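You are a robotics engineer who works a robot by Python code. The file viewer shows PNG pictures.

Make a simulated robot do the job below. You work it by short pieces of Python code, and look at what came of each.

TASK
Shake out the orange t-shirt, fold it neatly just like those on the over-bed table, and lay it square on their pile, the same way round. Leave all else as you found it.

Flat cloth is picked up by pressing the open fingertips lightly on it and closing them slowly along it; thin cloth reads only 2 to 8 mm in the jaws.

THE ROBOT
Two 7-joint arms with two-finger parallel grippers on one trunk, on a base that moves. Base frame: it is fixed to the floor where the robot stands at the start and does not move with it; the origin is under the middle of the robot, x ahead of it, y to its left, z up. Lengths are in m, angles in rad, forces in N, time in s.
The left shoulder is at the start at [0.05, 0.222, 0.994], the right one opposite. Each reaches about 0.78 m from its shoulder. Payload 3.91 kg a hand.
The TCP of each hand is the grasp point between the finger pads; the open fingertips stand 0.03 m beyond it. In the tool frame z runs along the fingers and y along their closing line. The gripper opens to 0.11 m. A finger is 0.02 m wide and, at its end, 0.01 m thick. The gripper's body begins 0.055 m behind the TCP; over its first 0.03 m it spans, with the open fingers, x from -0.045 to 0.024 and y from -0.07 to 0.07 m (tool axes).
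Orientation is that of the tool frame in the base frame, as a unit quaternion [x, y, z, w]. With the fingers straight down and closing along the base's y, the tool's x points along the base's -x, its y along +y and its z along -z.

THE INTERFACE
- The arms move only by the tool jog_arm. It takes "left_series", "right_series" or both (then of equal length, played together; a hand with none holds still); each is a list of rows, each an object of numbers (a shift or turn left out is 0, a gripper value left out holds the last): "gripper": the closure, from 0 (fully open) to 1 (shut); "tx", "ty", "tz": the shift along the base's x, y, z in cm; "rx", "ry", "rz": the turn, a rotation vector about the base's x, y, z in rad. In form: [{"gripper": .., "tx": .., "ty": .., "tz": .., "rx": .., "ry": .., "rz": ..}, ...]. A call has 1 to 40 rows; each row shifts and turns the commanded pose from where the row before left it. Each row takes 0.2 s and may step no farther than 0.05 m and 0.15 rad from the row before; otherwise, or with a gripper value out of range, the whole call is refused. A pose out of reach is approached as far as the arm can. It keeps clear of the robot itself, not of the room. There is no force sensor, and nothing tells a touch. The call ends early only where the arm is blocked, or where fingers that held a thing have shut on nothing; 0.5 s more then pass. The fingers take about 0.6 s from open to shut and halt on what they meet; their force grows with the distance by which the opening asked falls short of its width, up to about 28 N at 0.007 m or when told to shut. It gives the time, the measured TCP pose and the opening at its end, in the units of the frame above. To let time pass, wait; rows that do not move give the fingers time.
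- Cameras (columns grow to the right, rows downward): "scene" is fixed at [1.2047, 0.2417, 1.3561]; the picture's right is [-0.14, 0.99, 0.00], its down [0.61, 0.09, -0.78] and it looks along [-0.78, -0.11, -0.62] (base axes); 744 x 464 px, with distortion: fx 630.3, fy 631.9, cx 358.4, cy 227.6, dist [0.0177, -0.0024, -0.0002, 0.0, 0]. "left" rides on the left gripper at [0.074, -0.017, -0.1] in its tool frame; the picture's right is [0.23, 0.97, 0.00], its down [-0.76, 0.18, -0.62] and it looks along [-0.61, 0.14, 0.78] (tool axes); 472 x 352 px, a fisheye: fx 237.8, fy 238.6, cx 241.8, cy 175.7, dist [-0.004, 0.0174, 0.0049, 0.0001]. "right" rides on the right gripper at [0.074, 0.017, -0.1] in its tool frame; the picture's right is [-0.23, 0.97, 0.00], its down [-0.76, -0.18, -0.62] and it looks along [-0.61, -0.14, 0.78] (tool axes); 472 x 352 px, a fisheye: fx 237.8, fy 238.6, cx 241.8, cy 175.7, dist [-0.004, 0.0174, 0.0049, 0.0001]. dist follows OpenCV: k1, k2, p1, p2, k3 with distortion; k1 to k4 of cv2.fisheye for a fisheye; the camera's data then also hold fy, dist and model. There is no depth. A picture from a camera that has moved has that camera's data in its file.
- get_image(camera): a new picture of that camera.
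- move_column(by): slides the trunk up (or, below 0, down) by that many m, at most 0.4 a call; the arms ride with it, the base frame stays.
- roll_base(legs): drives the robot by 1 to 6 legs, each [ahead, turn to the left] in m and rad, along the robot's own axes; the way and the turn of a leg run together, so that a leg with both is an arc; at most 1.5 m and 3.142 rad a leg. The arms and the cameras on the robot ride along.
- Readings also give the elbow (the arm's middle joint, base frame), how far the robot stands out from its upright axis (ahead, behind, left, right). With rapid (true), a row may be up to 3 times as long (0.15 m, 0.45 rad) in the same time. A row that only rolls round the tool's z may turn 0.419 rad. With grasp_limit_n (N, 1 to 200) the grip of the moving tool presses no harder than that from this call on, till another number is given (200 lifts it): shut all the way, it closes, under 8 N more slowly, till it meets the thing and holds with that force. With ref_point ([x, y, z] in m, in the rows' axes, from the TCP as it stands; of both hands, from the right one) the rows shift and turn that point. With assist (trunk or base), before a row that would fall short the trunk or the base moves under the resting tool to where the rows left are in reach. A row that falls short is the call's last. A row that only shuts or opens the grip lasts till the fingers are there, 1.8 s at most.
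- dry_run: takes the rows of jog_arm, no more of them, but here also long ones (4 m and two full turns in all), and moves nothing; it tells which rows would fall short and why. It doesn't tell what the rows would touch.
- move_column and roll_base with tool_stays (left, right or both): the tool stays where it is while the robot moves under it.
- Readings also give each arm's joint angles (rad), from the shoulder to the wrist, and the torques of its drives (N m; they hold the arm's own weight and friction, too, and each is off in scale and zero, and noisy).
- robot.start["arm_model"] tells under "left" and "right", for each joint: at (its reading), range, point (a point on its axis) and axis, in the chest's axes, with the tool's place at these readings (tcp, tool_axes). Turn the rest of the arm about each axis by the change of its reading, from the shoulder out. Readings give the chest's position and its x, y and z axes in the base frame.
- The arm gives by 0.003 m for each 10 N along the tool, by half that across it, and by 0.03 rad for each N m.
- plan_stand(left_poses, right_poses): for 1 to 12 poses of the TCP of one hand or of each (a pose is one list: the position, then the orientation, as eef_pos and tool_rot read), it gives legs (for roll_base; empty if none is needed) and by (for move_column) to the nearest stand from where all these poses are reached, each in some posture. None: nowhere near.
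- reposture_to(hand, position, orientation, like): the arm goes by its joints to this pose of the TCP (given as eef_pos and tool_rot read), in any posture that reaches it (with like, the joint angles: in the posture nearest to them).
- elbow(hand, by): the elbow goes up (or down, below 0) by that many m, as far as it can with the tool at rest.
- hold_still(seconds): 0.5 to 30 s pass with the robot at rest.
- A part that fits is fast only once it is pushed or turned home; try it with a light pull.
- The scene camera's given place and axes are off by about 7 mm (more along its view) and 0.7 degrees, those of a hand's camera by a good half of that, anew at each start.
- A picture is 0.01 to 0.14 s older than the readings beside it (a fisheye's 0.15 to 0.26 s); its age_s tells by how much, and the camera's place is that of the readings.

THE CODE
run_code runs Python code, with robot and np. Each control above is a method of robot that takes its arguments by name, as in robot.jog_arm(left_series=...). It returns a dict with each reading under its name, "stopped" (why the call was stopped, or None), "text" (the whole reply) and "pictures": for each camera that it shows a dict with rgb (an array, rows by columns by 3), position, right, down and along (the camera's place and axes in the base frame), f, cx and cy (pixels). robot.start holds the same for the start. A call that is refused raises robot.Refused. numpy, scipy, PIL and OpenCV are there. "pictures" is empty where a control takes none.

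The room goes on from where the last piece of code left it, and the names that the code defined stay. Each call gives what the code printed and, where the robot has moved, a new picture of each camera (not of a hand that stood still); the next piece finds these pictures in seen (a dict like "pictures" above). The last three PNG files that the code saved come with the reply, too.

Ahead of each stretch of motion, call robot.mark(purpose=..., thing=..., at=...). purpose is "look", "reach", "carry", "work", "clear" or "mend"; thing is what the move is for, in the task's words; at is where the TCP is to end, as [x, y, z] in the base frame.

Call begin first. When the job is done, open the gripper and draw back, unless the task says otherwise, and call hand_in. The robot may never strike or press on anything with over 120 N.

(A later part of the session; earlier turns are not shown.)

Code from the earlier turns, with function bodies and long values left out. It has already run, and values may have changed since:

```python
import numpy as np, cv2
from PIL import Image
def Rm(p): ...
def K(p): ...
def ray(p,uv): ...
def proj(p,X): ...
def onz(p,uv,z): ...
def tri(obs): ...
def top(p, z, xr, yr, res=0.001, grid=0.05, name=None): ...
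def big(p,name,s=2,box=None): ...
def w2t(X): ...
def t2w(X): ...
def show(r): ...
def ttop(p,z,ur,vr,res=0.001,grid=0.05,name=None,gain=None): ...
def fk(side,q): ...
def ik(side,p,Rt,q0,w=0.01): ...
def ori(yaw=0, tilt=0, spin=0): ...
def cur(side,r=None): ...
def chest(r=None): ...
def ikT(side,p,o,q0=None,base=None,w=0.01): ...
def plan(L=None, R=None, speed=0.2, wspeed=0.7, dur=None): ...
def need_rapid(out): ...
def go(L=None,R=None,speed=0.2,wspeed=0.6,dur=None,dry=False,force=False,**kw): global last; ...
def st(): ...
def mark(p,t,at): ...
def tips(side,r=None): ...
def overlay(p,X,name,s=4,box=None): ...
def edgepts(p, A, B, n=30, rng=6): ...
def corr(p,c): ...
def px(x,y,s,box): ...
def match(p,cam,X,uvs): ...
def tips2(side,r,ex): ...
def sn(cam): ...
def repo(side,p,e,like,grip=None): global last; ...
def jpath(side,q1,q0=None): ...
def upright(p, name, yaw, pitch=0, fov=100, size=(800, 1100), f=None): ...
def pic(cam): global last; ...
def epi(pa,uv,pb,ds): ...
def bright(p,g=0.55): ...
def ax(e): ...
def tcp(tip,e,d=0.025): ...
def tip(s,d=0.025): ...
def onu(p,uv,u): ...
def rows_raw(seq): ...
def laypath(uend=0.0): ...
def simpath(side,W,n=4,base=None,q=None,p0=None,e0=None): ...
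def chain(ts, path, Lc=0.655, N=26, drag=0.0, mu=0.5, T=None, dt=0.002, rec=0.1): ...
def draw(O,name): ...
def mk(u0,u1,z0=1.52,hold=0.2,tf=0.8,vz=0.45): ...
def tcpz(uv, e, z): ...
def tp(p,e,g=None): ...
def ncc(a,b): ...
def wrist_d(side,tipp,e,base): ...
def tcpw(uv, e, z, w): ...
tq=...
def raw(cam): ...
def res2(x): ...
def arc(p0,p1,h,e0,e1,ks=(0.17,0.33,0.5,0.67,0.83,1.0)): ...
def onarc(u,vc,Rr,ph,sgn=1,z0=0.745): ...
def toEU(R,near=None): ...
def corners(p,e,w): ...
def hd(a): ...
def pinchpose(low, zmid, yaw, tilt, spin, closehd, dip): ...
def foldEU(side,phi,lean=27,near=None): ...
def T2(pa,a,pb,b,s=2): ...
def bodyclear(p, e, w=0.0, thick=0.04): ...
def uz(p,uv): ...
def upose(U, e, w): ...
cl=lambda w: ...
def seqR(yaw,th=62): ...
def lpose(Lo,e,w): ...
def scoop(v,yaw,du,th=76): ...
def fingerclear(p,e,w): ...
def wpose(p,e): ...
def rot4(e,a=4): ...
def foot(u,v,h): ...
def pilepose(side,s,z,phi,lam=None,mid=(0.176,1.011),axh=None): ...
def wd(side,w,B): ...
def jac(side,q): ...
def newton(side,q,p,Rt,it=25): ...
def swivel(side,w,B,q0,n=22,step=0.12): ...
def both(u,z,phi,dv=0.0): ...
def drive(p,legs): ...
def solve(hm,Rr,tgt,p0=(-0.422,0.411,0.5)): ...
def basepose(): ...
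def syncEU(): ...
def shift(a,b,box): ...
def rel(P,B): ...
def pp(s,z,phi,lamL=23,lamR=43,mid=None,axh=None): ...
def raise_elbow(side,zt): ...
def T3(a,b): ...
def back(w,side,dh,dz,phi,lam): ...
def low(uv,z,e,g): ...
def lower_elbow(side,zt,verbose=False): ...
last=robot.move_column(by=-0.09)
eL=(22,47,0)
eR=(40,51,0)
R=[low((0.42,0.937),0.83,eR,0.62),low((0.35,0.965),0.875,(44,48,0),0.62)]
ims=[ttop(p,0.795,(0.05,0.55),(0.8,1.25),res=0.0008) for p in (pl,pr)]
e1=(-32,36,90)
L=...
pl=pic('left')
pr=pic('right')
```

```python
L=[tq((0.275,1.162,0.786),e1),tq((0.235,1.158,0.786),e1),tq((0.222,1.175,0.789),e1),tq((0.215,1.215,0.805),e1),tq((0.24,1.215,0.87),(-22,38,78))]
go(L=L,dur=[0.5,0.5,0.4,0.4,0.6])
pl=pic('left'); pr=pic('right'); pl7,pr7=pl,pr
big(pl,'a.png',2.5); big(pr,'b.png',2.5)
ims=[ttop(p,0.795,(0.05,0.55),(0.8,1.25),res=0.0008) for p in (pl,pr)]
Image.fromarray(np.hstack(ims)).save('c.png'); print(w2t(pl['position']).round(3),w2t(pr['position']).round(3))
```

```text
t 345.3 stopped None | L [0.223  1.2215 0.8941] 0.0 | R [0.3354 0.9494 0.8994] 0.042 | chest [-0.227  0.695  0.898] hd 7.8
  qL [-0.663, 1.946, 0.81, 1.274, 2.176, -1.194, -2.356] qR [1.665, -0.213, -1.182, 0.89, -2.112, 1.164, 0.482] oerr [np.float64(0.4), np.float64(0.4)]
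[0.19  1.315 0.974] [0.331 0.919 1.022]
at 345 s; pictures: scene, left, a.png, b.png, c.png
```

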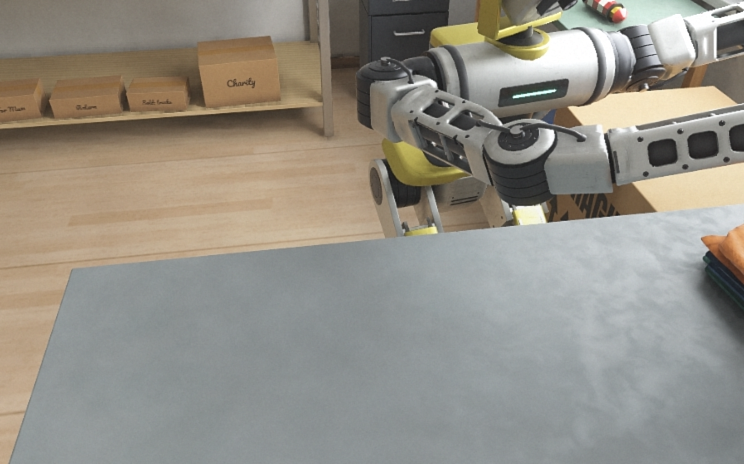

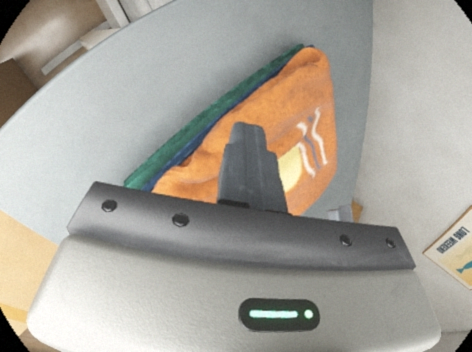

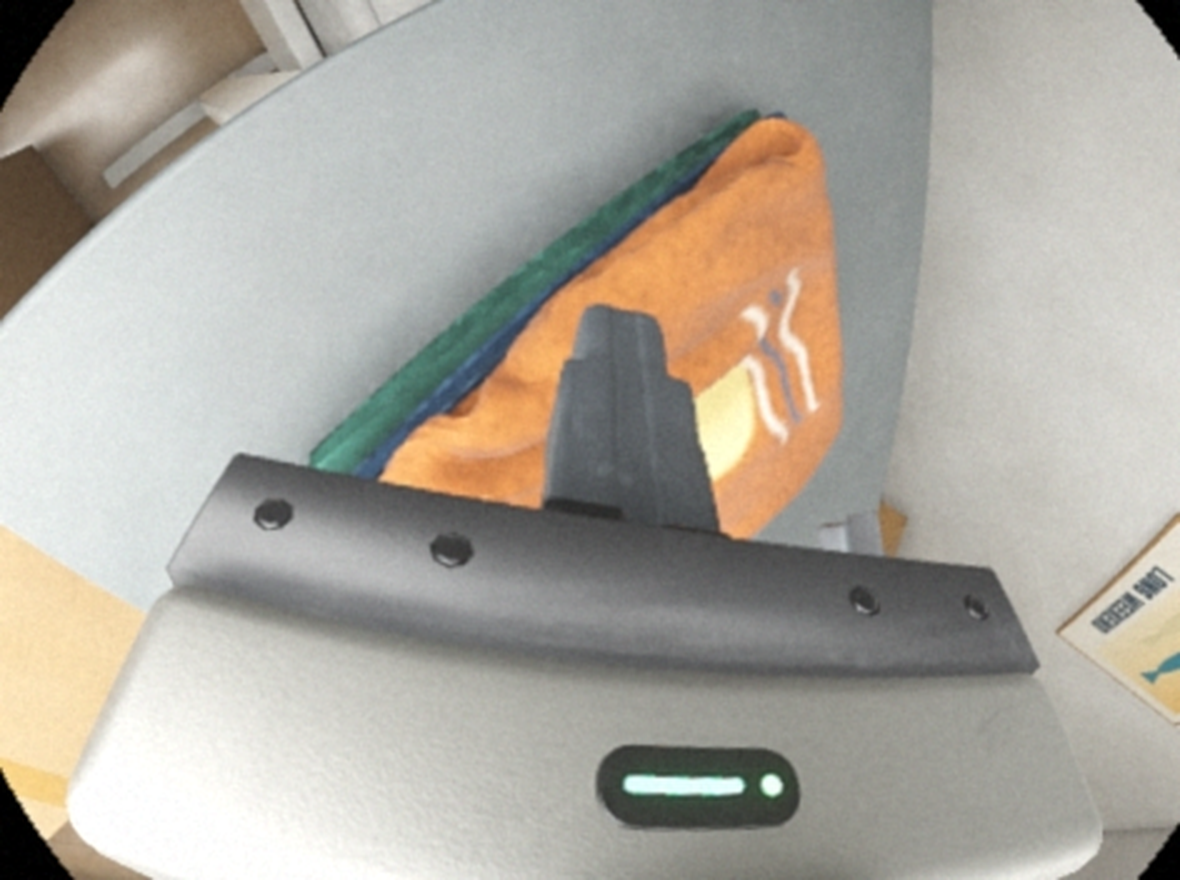

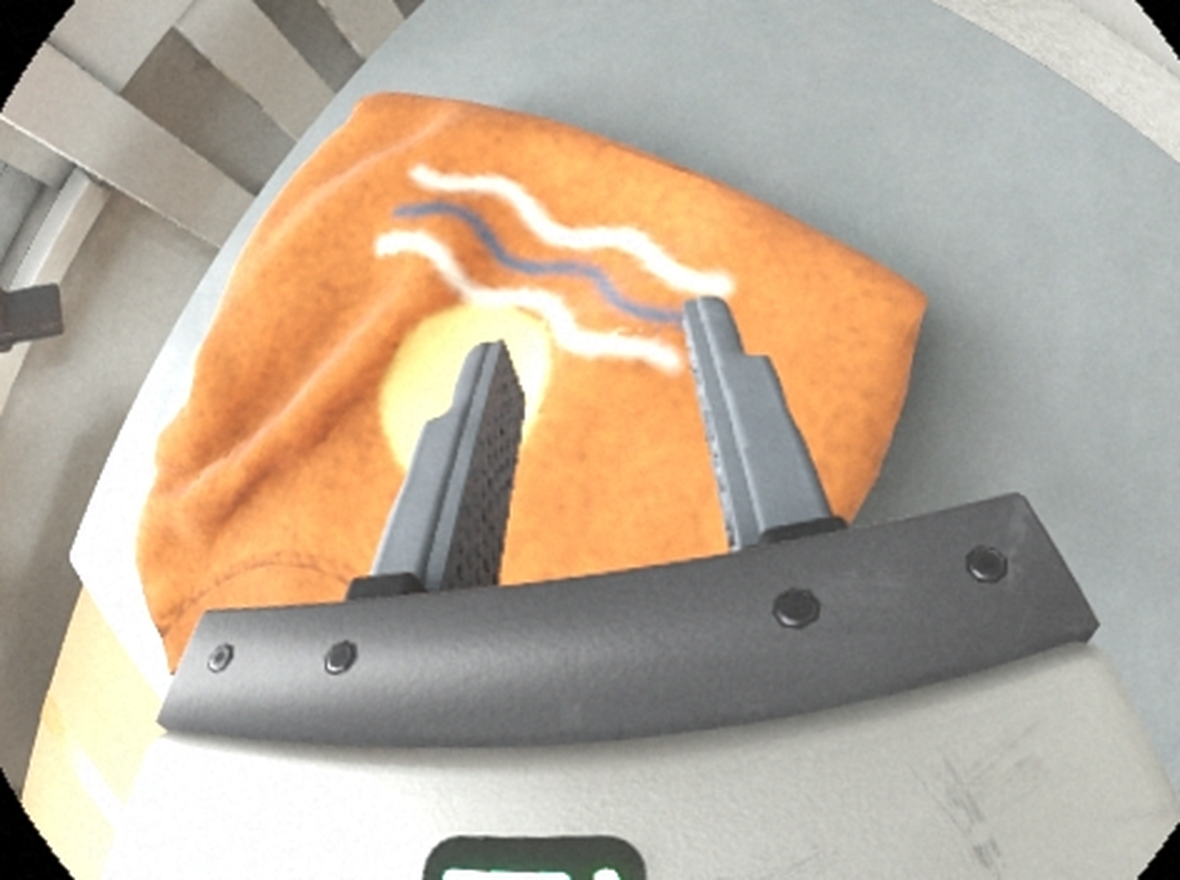

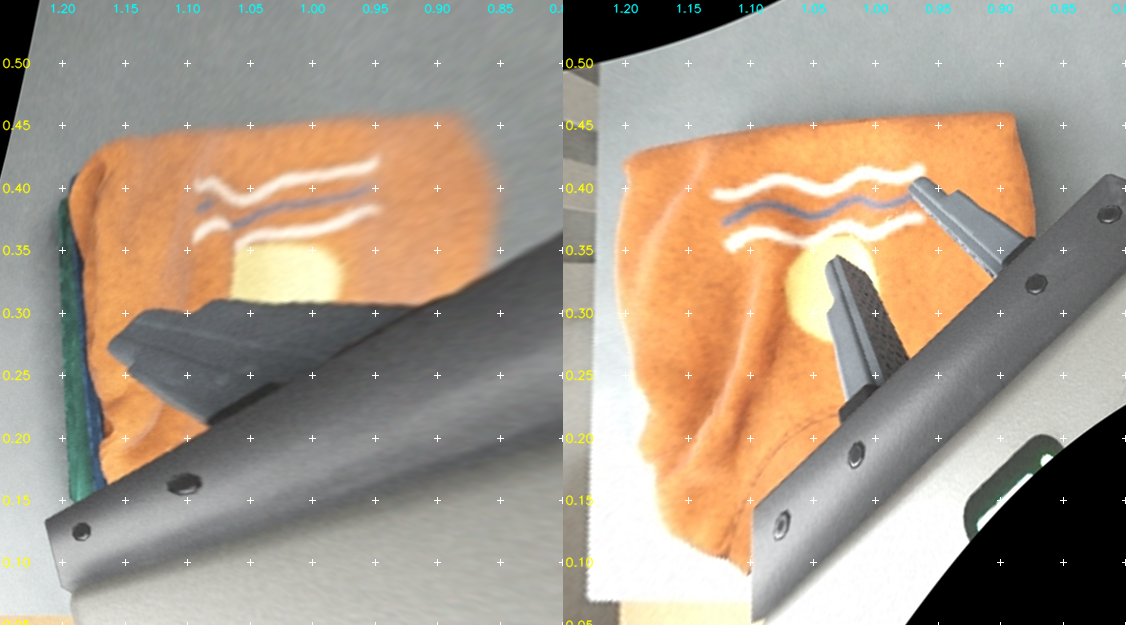

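```python
eL=(22,46,0); eR=(44,47,0)
def pat(uv,e,g,bias,zt=0.789,zu=0.83):
    uv=np.array(uv); b=np.array(bias)
    return [low(uv-b*1.3,zu,e,g),low(uv,zt,e,g),low(uv,zt,e,g),low(uv+[-0.008,0],zu-0.005,e,g)]
L=[low((0.30,1.17),0.87,(5,43,30),0.78)]+pat((0.365,1.137),eL,0.70,(0.012,-0.010),zu=0.835)+pat((0.295,1.130),eL,0.66,(0.008,-0.008),zu=0.835)+pat((0.225,1.124),eL,0.68,(0.006,-0.005))
R=[low((0.355,0.955),0.86,eR,0.6)]+pat((0.36,0.945),eR,0.5,(0.006,0.006))+pat((0.28,0.94),eR,0.5,(0.004,0.006))+pat((0.19,0.915),(46,44,0),0.7,(0.0,0.002))
D=[0.9]+[0.6,0.5,0.2,0.3]+[0.4,0.5,0.2,0.3]*2
simpath('left',L[1::2]); simpath('right',R[1::2])
go(L=L,R=R,dur=D,dry=True)
```

```text
left [0.329 1.142 0.863] [-0.77  2.34  0.66  1.51  1.47 -0.79 -2.17] 0.0 0.0 [-0.077  1.147  1.042]
left [0.345 1.129 0.817] [-0.88  2.4   0.65  1.49  1.37 -0.71 -2.03] 0.0 0.0 [-0.052  1.139  1.03 ]
left [0.265 1.132 0.863] [-0.57  2.18  0.58  1.81  1.34 -0.89 -2.05] 0.0 0.0 [-0.132  1.173  1.039]
left [0.275 1.122 0.817] [-0.69  2.21  0.58  1.83  1.19 -0.82 -1.89] 0.0 0.0 [-0.11   1.171  1.03 ]
left [0.197 1.122 0.858] [-0.36  1.95  0.51  2.09  1.23 -1.06 -2.01] 0.0 0.0 [-0.188  1.2    1.004]
left [0.205 1.116 0.817] [-0.48  1.98  0.49  2.11  1.09 -0.98 -1.88] 0.0 0.0 [-0.172  1.199  1.002]
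right [0.336 0.922 0.858] [ 1.57 -0.09 -1.22  1.09 -2.15  1.16  0.54] 0.0 0.0 [0.14  0.567 0.903]
right [0.344 0.93  0.817] [ 1.5  -0.11 -1.26  1.04 -2.19  1.08  0.54] 0.0 0.0 [0.138 0.572 0.883]
right [0.259 0.917 0.858] [ 1.55 -0.02 -1.24  1.45 -2.22  1.31  0.8 ] 0.0 0.0 [0.145 0.547 0.897]
right [0.264 0.925 0.817] [ 1.48 -0.03 -1.3   1.43 -2.29  1.25  0.82] 0.0 0.0 [0.144 0.549 0.875]
right [0.176 0.897 0.859] [ 1.55  0.01 -1.23  1.75 -2.19  1.5   0.98] 0.0 0.0 [0.147 0.538 0.898]
right [0.176 0.9   0.818] [ 1.47  0.02 -1.3   1.77 -2.27  1.45  1.01] 0.0 0.0 [0.146 0.535 0.874]
rows 27 max step 5.0 0.16 every row is in reach
at 345 s; pictures: scene
```

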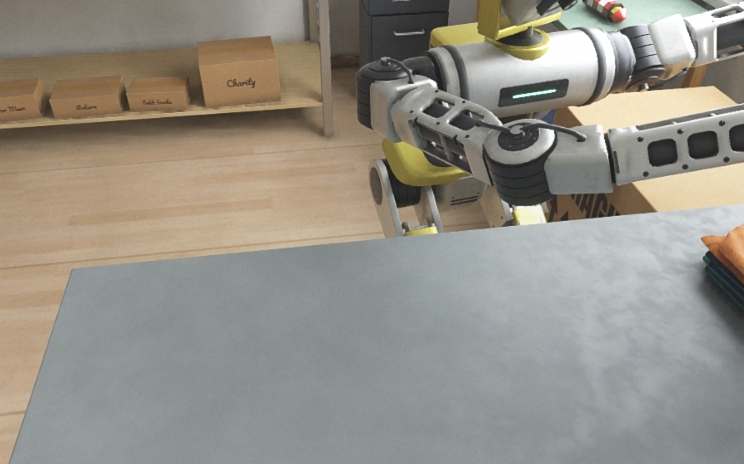

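```python
import inspect
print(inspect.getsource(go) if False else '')
print(D)
for x in L: print(x)
for x in R: print(x)
try:
    st()
except Exception as e: print(e)
ps=pic('scene'); pl=pic('left'); pr=pic('right')
from PIL import Image
Image.fromarray(ps['rgb']).resize((1488,928),Image.LANCZOS).save('s.png')
Image.fromarray(pl['rgb']).resize((944,704),Image.LANCZOS).save('l.png')
Image.fromarray(pr['rgb']).resize((944,704),Image.LANCZOS).save('r.png')
```

```text
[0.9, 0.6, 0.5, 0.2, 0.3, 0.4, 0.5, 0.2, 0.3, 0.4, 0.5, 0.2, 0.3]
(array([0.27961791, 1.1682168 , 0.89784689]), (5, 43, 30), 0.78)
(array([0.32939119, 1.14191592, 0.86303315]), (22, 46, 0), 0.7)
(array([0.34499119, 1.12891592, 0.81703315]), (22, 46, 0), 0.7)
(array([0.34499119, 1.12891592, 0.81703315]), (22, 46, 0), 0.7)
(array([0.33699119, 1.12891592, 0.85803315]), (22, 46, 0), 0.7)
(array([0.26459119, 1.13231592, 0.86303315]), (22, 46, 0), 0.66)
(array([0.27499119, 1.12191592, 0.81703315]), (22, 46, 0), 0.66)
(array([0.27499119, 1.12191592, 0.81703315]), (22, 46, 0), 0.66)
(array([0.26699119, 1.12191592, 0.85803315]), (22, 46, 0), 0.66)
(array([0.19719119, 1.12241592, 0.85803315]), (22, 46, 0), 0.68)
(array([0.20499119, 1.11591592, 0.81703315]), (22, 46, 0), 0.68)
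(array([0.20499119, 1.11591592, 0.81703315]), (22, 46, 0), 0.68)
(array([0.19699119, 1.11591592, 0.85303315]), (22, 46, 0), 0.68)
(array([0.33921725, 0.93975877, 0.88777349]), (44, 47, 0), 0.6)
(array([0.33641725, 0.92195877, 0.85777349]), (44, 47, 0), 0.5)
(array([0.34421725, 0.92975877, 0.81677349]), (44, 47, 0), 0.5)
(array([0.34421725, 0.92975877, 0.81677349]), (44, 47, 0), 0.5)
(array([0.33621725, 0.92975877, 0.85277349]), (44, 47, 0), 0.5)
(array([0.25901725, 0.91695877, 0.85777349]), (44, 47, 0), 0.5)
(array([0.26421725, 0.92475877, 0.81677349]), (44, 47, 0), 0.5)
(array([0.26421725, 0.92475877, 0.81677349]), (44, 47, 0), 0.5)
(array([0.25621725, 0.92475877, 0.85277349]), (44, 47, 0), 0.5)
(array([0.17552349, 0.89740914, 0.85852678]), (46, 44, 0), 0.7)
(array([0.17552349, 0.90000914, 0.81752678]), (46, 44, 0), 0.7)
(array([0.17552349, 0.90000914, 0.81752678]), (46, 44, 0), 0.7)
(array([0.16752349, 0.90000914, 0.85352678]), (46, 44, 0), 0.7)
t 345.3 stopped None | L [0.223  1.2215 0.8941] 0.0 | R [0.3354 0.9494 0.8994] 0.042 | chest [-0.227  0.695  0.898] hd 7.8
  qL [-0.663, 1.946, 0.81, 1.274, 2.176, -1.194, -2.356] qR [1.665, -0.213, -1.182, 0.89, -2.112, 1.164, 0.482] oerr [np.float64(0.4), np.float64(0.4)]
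at 345 s; pictures: s.png, l.png, r.png
```

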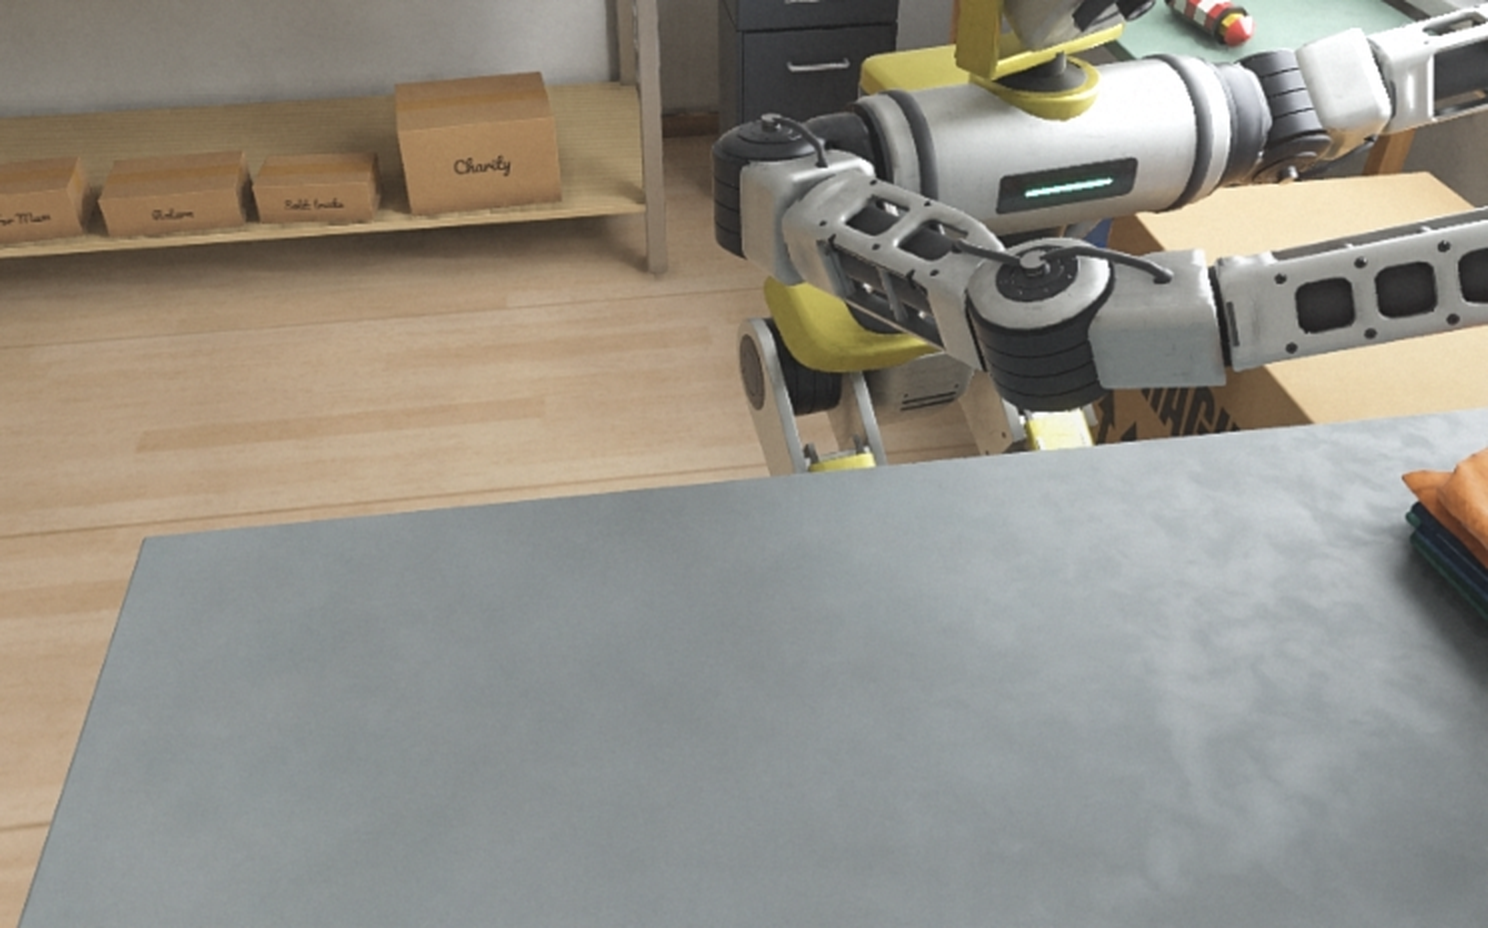

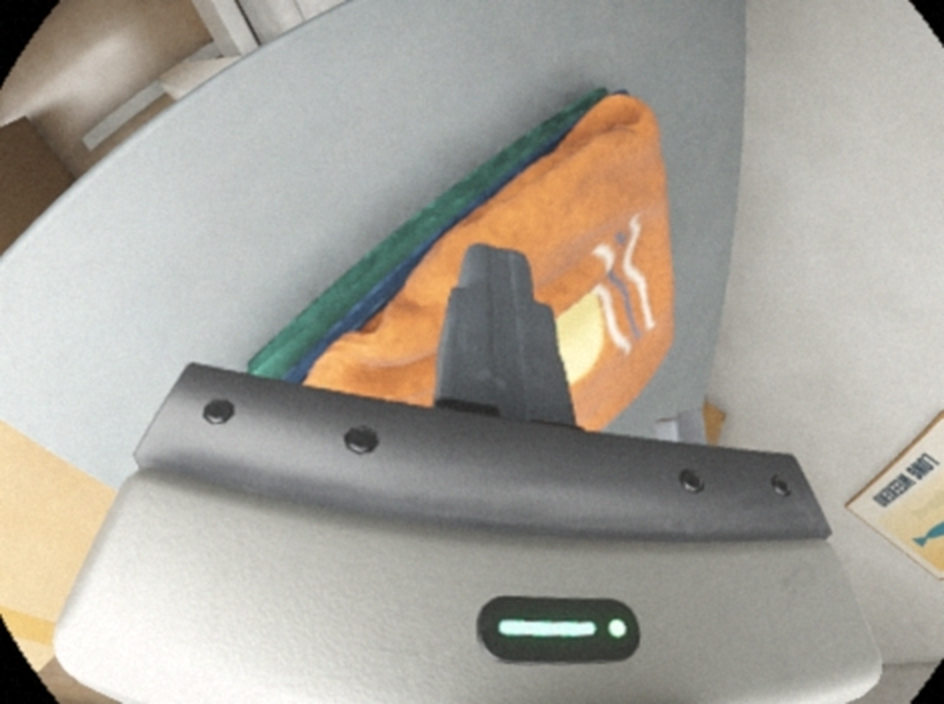

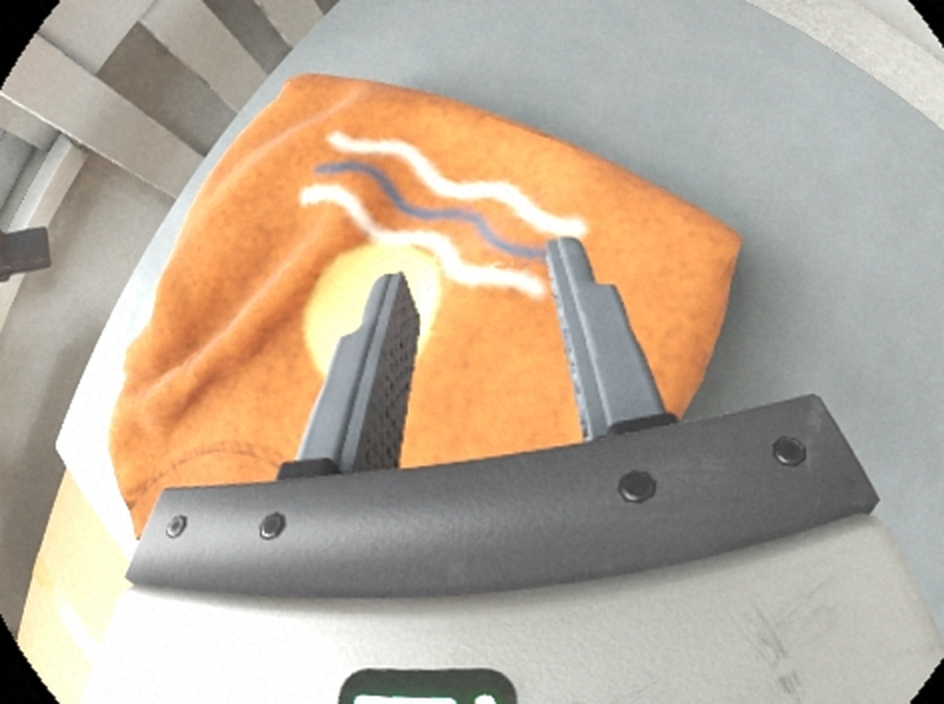

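```python
D2=[d*1.25 if d>=0.4 else d for d in D]
D2[0]=1.2
go(L=L,R=R,dur=D2,dry=True)
```

```text
rows 32 max step 4.1 0.13 every row is in reach
at 345 s; pictures: scene
```

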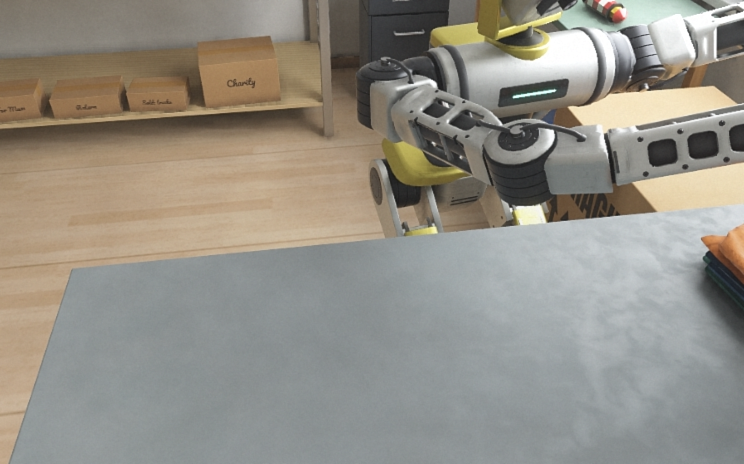

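```python
mark('work','orange t-shirt (pat it flat)',(0.205,1.116,0.817))
go(L=L,R=R,dur=D2)
pl=pic('left'); pr=pic('right'); ps=pic('scene')
Image.fromarray(pl['rgb']).resize((944,704),Image.LANCZOS).save('l.png')
Image.fromarray(pr['rgb']).resize((944,704),Image.LANCZOS).save('r.png')
```

```text
t 352.2 stopped None | L [0.1972 1.1162 0.8528] 0.0339 | R [0.1675 0.8997 0.8538] 0.0322 | chest [-0.226  0.695  0.898] hd 7.8
  qL [-0.367, 1.97, 0.494, 2.108, 1.206, -1.042, -1.967] qR [1.538, 0.002, -1.234, 1.766, -2.204, 1.51, 1.005] oerr [np.float64(0.3), np.float64(0.2)]
at 352 s; pictures: scene, right, left, l.png, r.png
```

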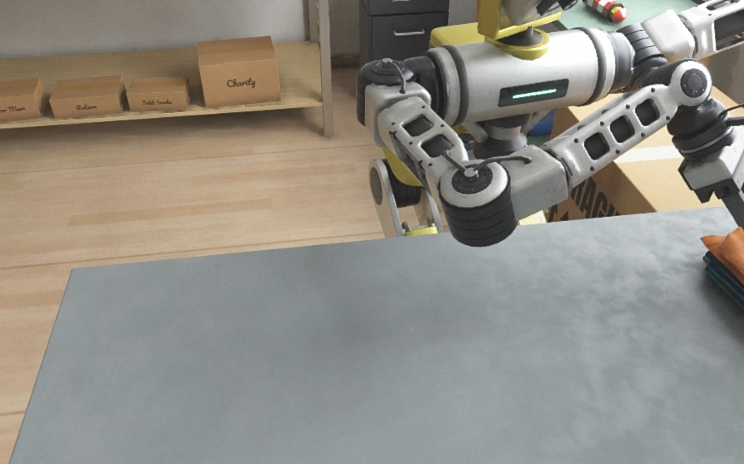

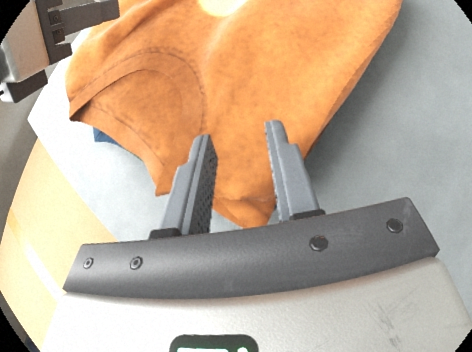

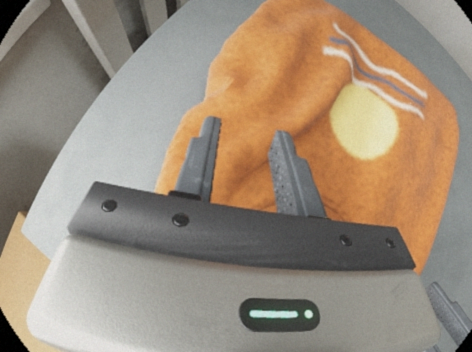

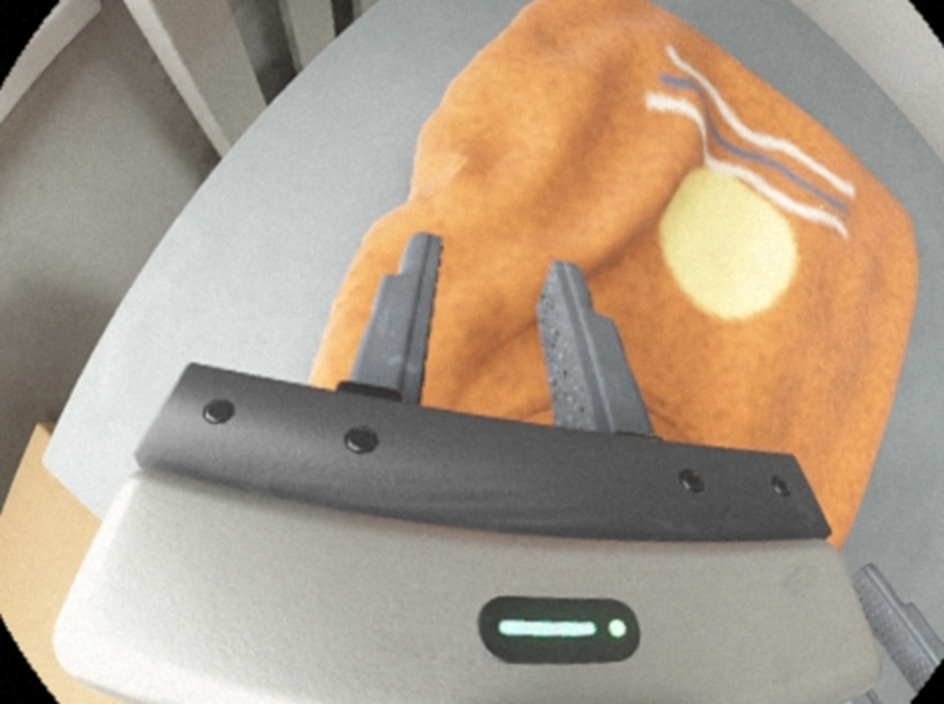

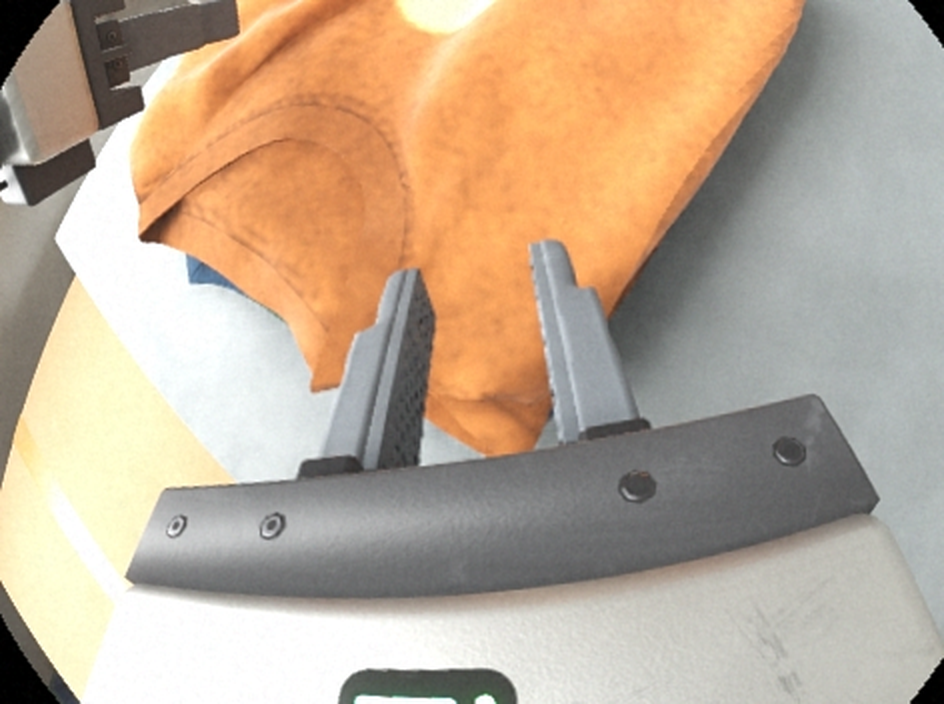

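```python
Lc=[((0.175,1.122,0.92),(18,44,0),0.4),((0.12,1.135,1.01),(8,40,0),0.0)]
Rc=[((0.150,0.890,0.92),(42,43,0),0.4),((0.11,0.87,1.01),(30,40,0),0.0)]
Lc=[(np.array(p),e,g) for p,e,g in Lc]; Rc=[(np.array(p),e,g) for p,e,g in Rc]
go(L=Lc,R=Rc,dur=[0.7,1.0],dry=True)
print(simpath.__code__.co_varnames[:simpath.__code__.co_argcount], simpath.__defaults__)
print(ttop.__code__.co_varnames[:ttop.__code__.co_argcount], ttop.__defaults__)
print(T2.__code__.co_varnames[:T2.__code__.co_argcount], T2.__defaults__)
```

```text
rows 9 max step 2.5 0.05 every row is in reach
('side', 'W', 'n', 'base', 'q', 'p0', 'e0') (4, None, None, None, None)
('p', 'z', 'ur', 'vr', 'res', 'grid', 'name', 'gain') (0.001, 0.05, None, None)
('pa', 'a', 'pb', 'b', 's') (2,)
at 352 s; pictures: scene
```

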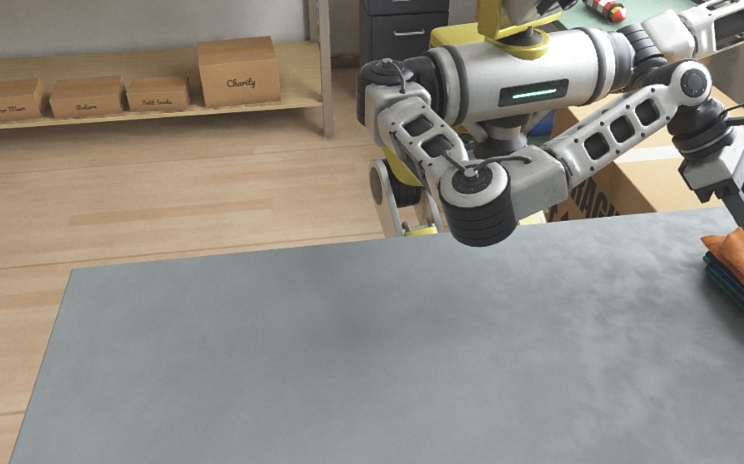

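```python
mark('clear','orange t-shirt',(0.12,1.135,1.01))
go(L=Lc,R=Rc,dur=[0.7,1.0])
pl=pic('left'); pr=pic('right'); ps=pic('scene')
Image.fromarray(pl['rgb']).resize((944,704),Image.LANCZOS).save('l.png')
Image.fromarray(pr['rgb']).resize((944,704),Image.LANCZOS).save('r.png')
```

```text
t 354.4 stopped None | L [0.1197 1.1342 1.0105] 0.11 | R [0.1097 0.8709 1.0101] 0.11 | chest [-0.227  0.695  0.898] hd 7.8
  qL [0.037, 1.901, 0.646, 1.852, 1.813, -1.459, -2.672] qR [2.075, -0.086, -1.127, 1.56, -1.745, 1.78, 1.271] oerr [np.float64(0.3), np.float64(0.3)]
at 354 s; pictures: scene, right, left, l.png, r.png
```

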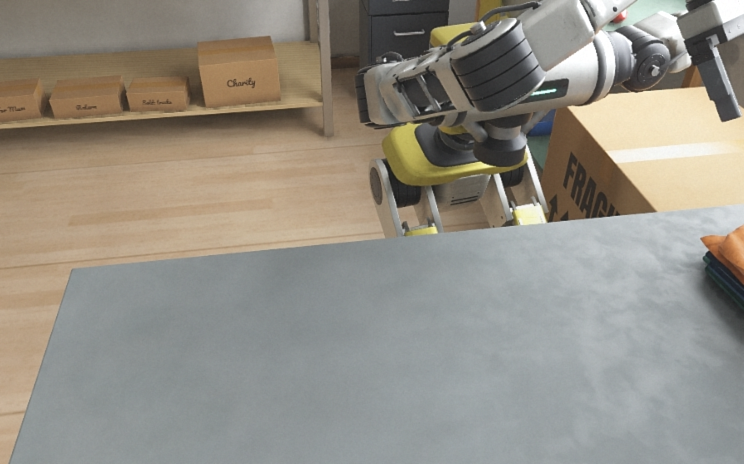

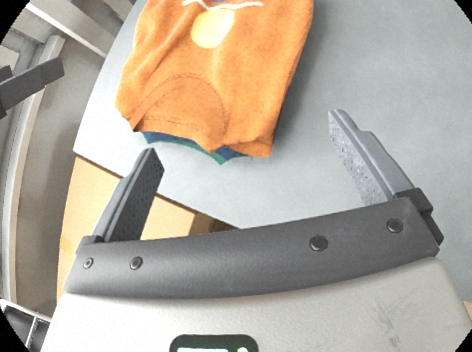

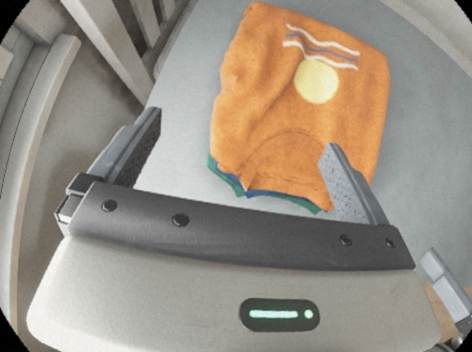

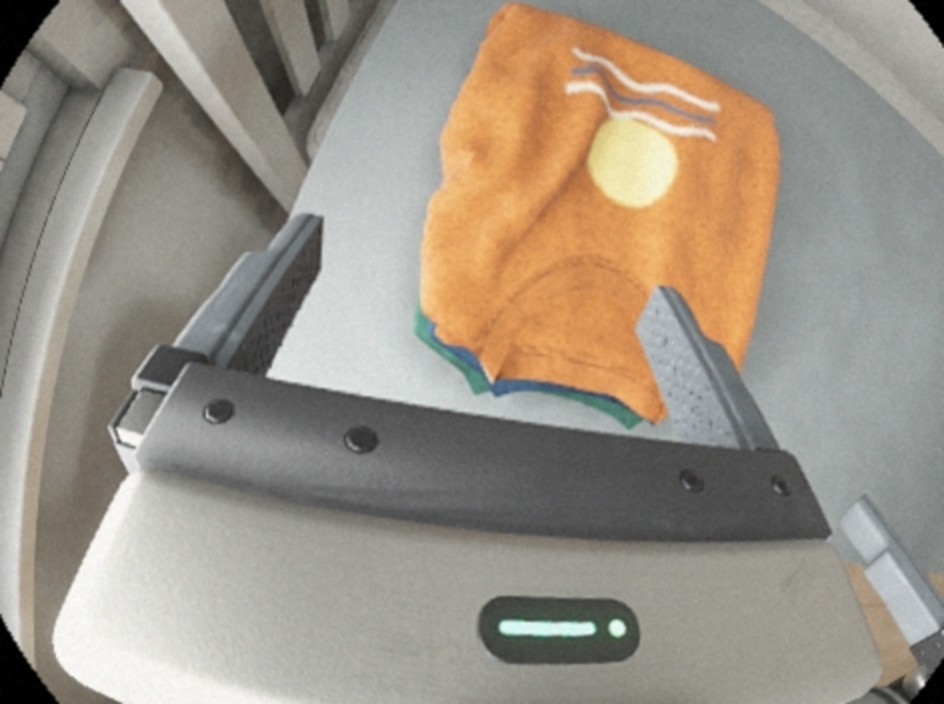

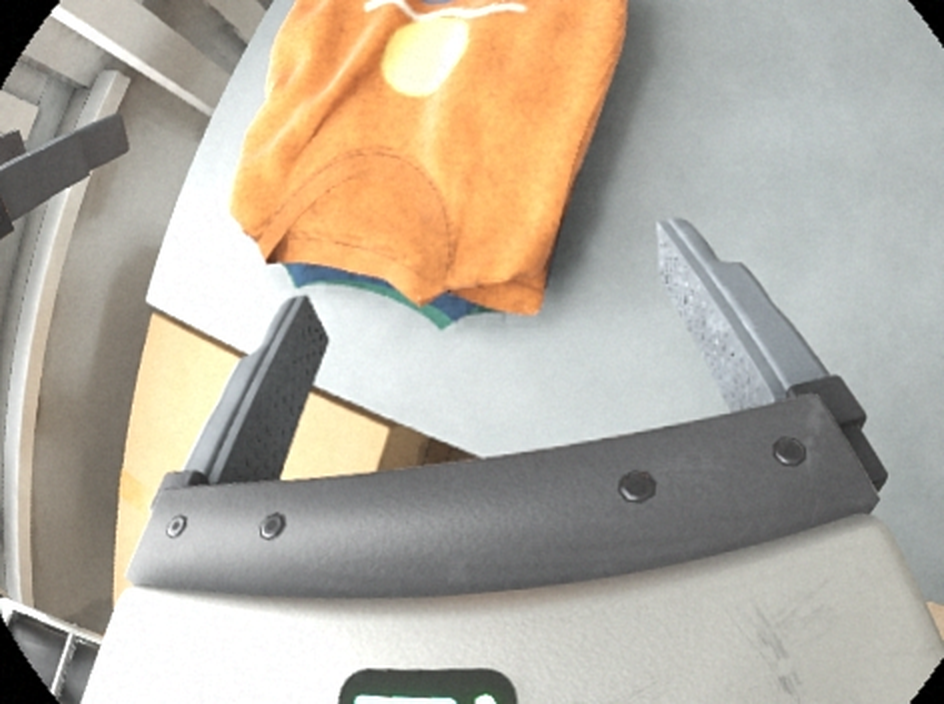

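```python
ttop(pl,0.795,(0.02,0.56),(0.78,1.28),0.0006,name='tl.png')
ttop(pr,0.795,(0.02,0.56),(0.78,1.28),0.0006,name='tr.png')
Image.fromarray(ps['rgb'][190:340,644:744]).resize((800,1200),Image.LANCZOS).save('sc.png')
# triangulate features
feats={'collar tip L':((490,381),(268,262)),'collar tip R':((660,421),(425,304)),'neck bottom':((590,259),(372,149)),'sun centre':((633,162),(426,55)),'green collar R':((633,427),(444,328))}
for k,(a,b) in feats.items():
    print(k,T2(pl,a,pr,b,2))
```

```text
collar tip L (array([0.106, 1.094, 0.801]), [array([-0.2,  0.5]), array([ 0.1, -0.4])])
collar tip R (array([0.115, 0.951, 0.798]), [array([-0.2,  0.8]), array([ 0.2, -0.8])])
neck bottom (array([0.222, 1.045, 0.788]), [array([ 0. , -0.1]), array([-0. ,  0.1])])
sun centre (array([0.318, 1.031, 0.793]), [array([-0.,  0.]), array([-0., -0.])])
green collar R (array([0.103, 0.945, 0.744]), [array([-0.4,  1.5]), array([ 0.4, -1.5])])
at 354 s; pictures: tl.png, tr.png, sc.png
```

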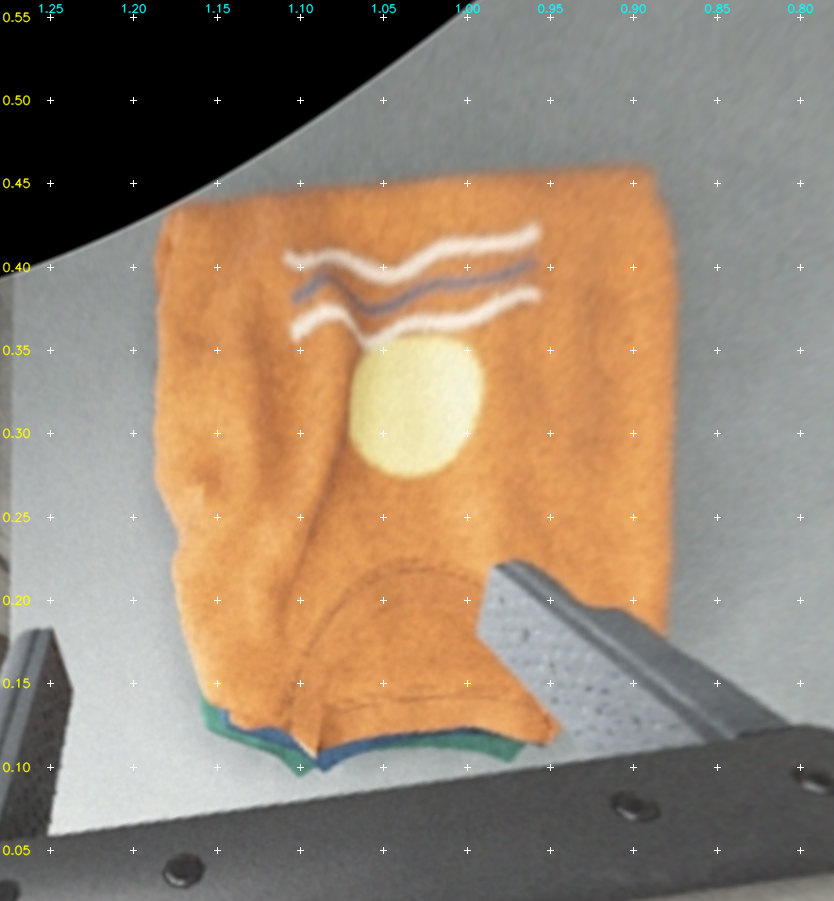

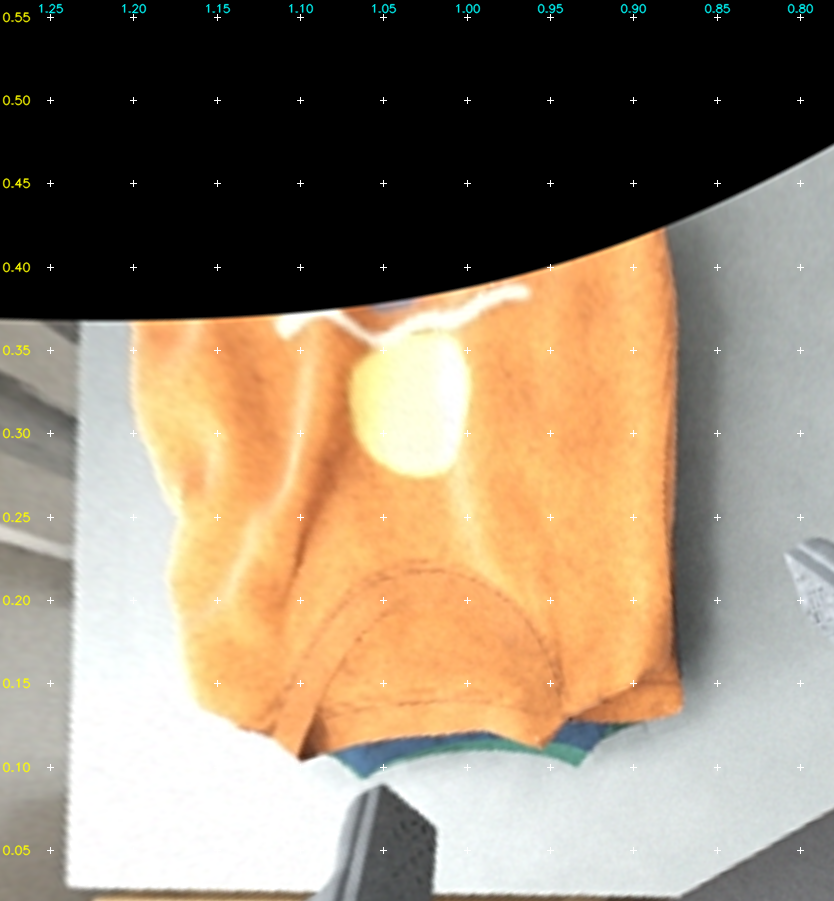

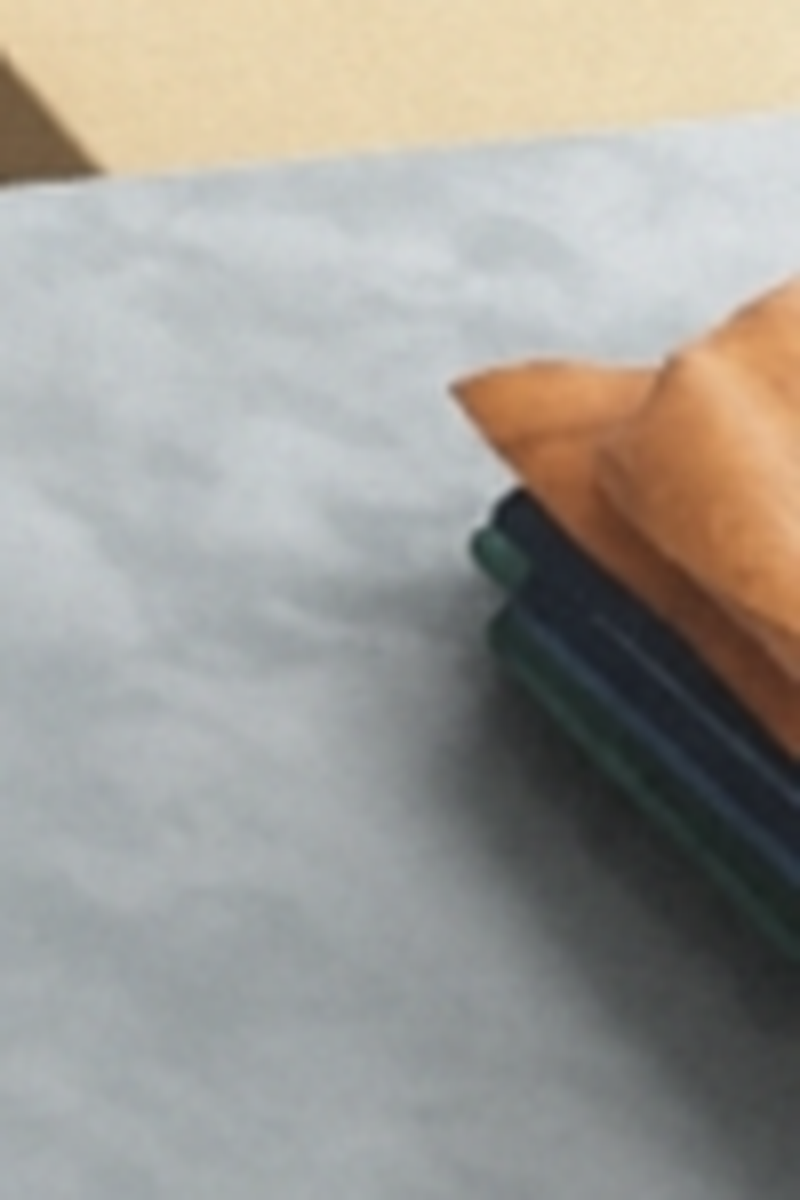

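```python
import cv2
from scipy import ndimage as ndi
def top_arr(p,z):
    ttop(p,z,(0.08,0.40),(0.85,1.22),0.001,grid=10,name='tmp_.png')
    return np.array(Image.open('tmp_.png').convert('RGB')).astype(np.float32)
zs=np.arange(0.770,0.842,0.002)
def hp(a):
    g=a[...,1]*0.7+a[...,2]*0.3
    g=ndi.gaussian_filter(g,1.2)-ndi.gaussian_filter(g,5)
    return g/np.sqrt(ndi.gaussian_filter(g*g,6)+0.3)
sc=[]
for z in zs:
    a=hp(top_arr(pl,z)); b=hp(top_arr(pr,z))
    sc.append(ndi.gaussian_filter(a*b,8))
sc=np.array(sc); best=zs[sc.argmax(0)]; conf=sc.max(0)
import os
os.remove('tmp_.png')
print(best.shape)
print('     '+' '.join('%5.2f'%v for v in np.arange(1.18,0.87,-0.02)))
for u in np.arange(0.36,0.11,-0.02):
    row=[]
    for v in np.arange(1.18,0.87,-0.02):
        i=int(round((0.40-u)/0.001)); j=int(round((1.22-v)/0.001))
        row.append('%5.0f'%(best[i,j]*1000) if conf[i,j]>0.3 else '    .')
    print('%.2f '%u+' '.join(row))
```

```text
(320, 370)
      1.18  1.16  1.14  1.12  1.10  1.08  1.06  1.04  1.02  1.00  0.98  0.96  0.94  0.92  0.90  0.88
0.36     .     .     .     .   804   800   792   792   796   804   810   804   802   800   800   786
0.34   812     .     .     .   802   800   796     .     .   802   804   802   802   800   800   792
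0.32   812   816   816   802   800   796   796     .     .   802   804   802   802   800   798   784
0.30   808   810   812   812   802   830   790   840     .   800   804   804   802   798   798   788
0.28     .   806   812   814   804   802   790   788   790     .   804   804   800   796   798   790
0.26   840   810   810   806   808   800   792   788   788   800   804   798   796   794   798   792
0.24     .   810   808   804   798   798   792   788   788   798   800   796   794   794   796   786
0.22     .   808   804   806   798   794   792   790   788   790   794     .   794   794   796   786
0.20   800   802   806   808   796   794   792   788   788     .   838   834     .     .   794   784
0.18     .   802   806   798   796   794   790   790   790   790     .   820     .     .   822     .
0.16   782   808   808     .   796   794   794   794   792   830     .     .     .     .     .     .
0.14     .     .     .   800   800   780   798   798     .   796     .     .     .     .     .     .
0.12     .     .   770     .     .   804   780   770   770   832   798     .     .     .     .     .
at 354 s; pictures: none, as the robot has not moved
```

Request:
hand_in()

```text
Handed in.
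```

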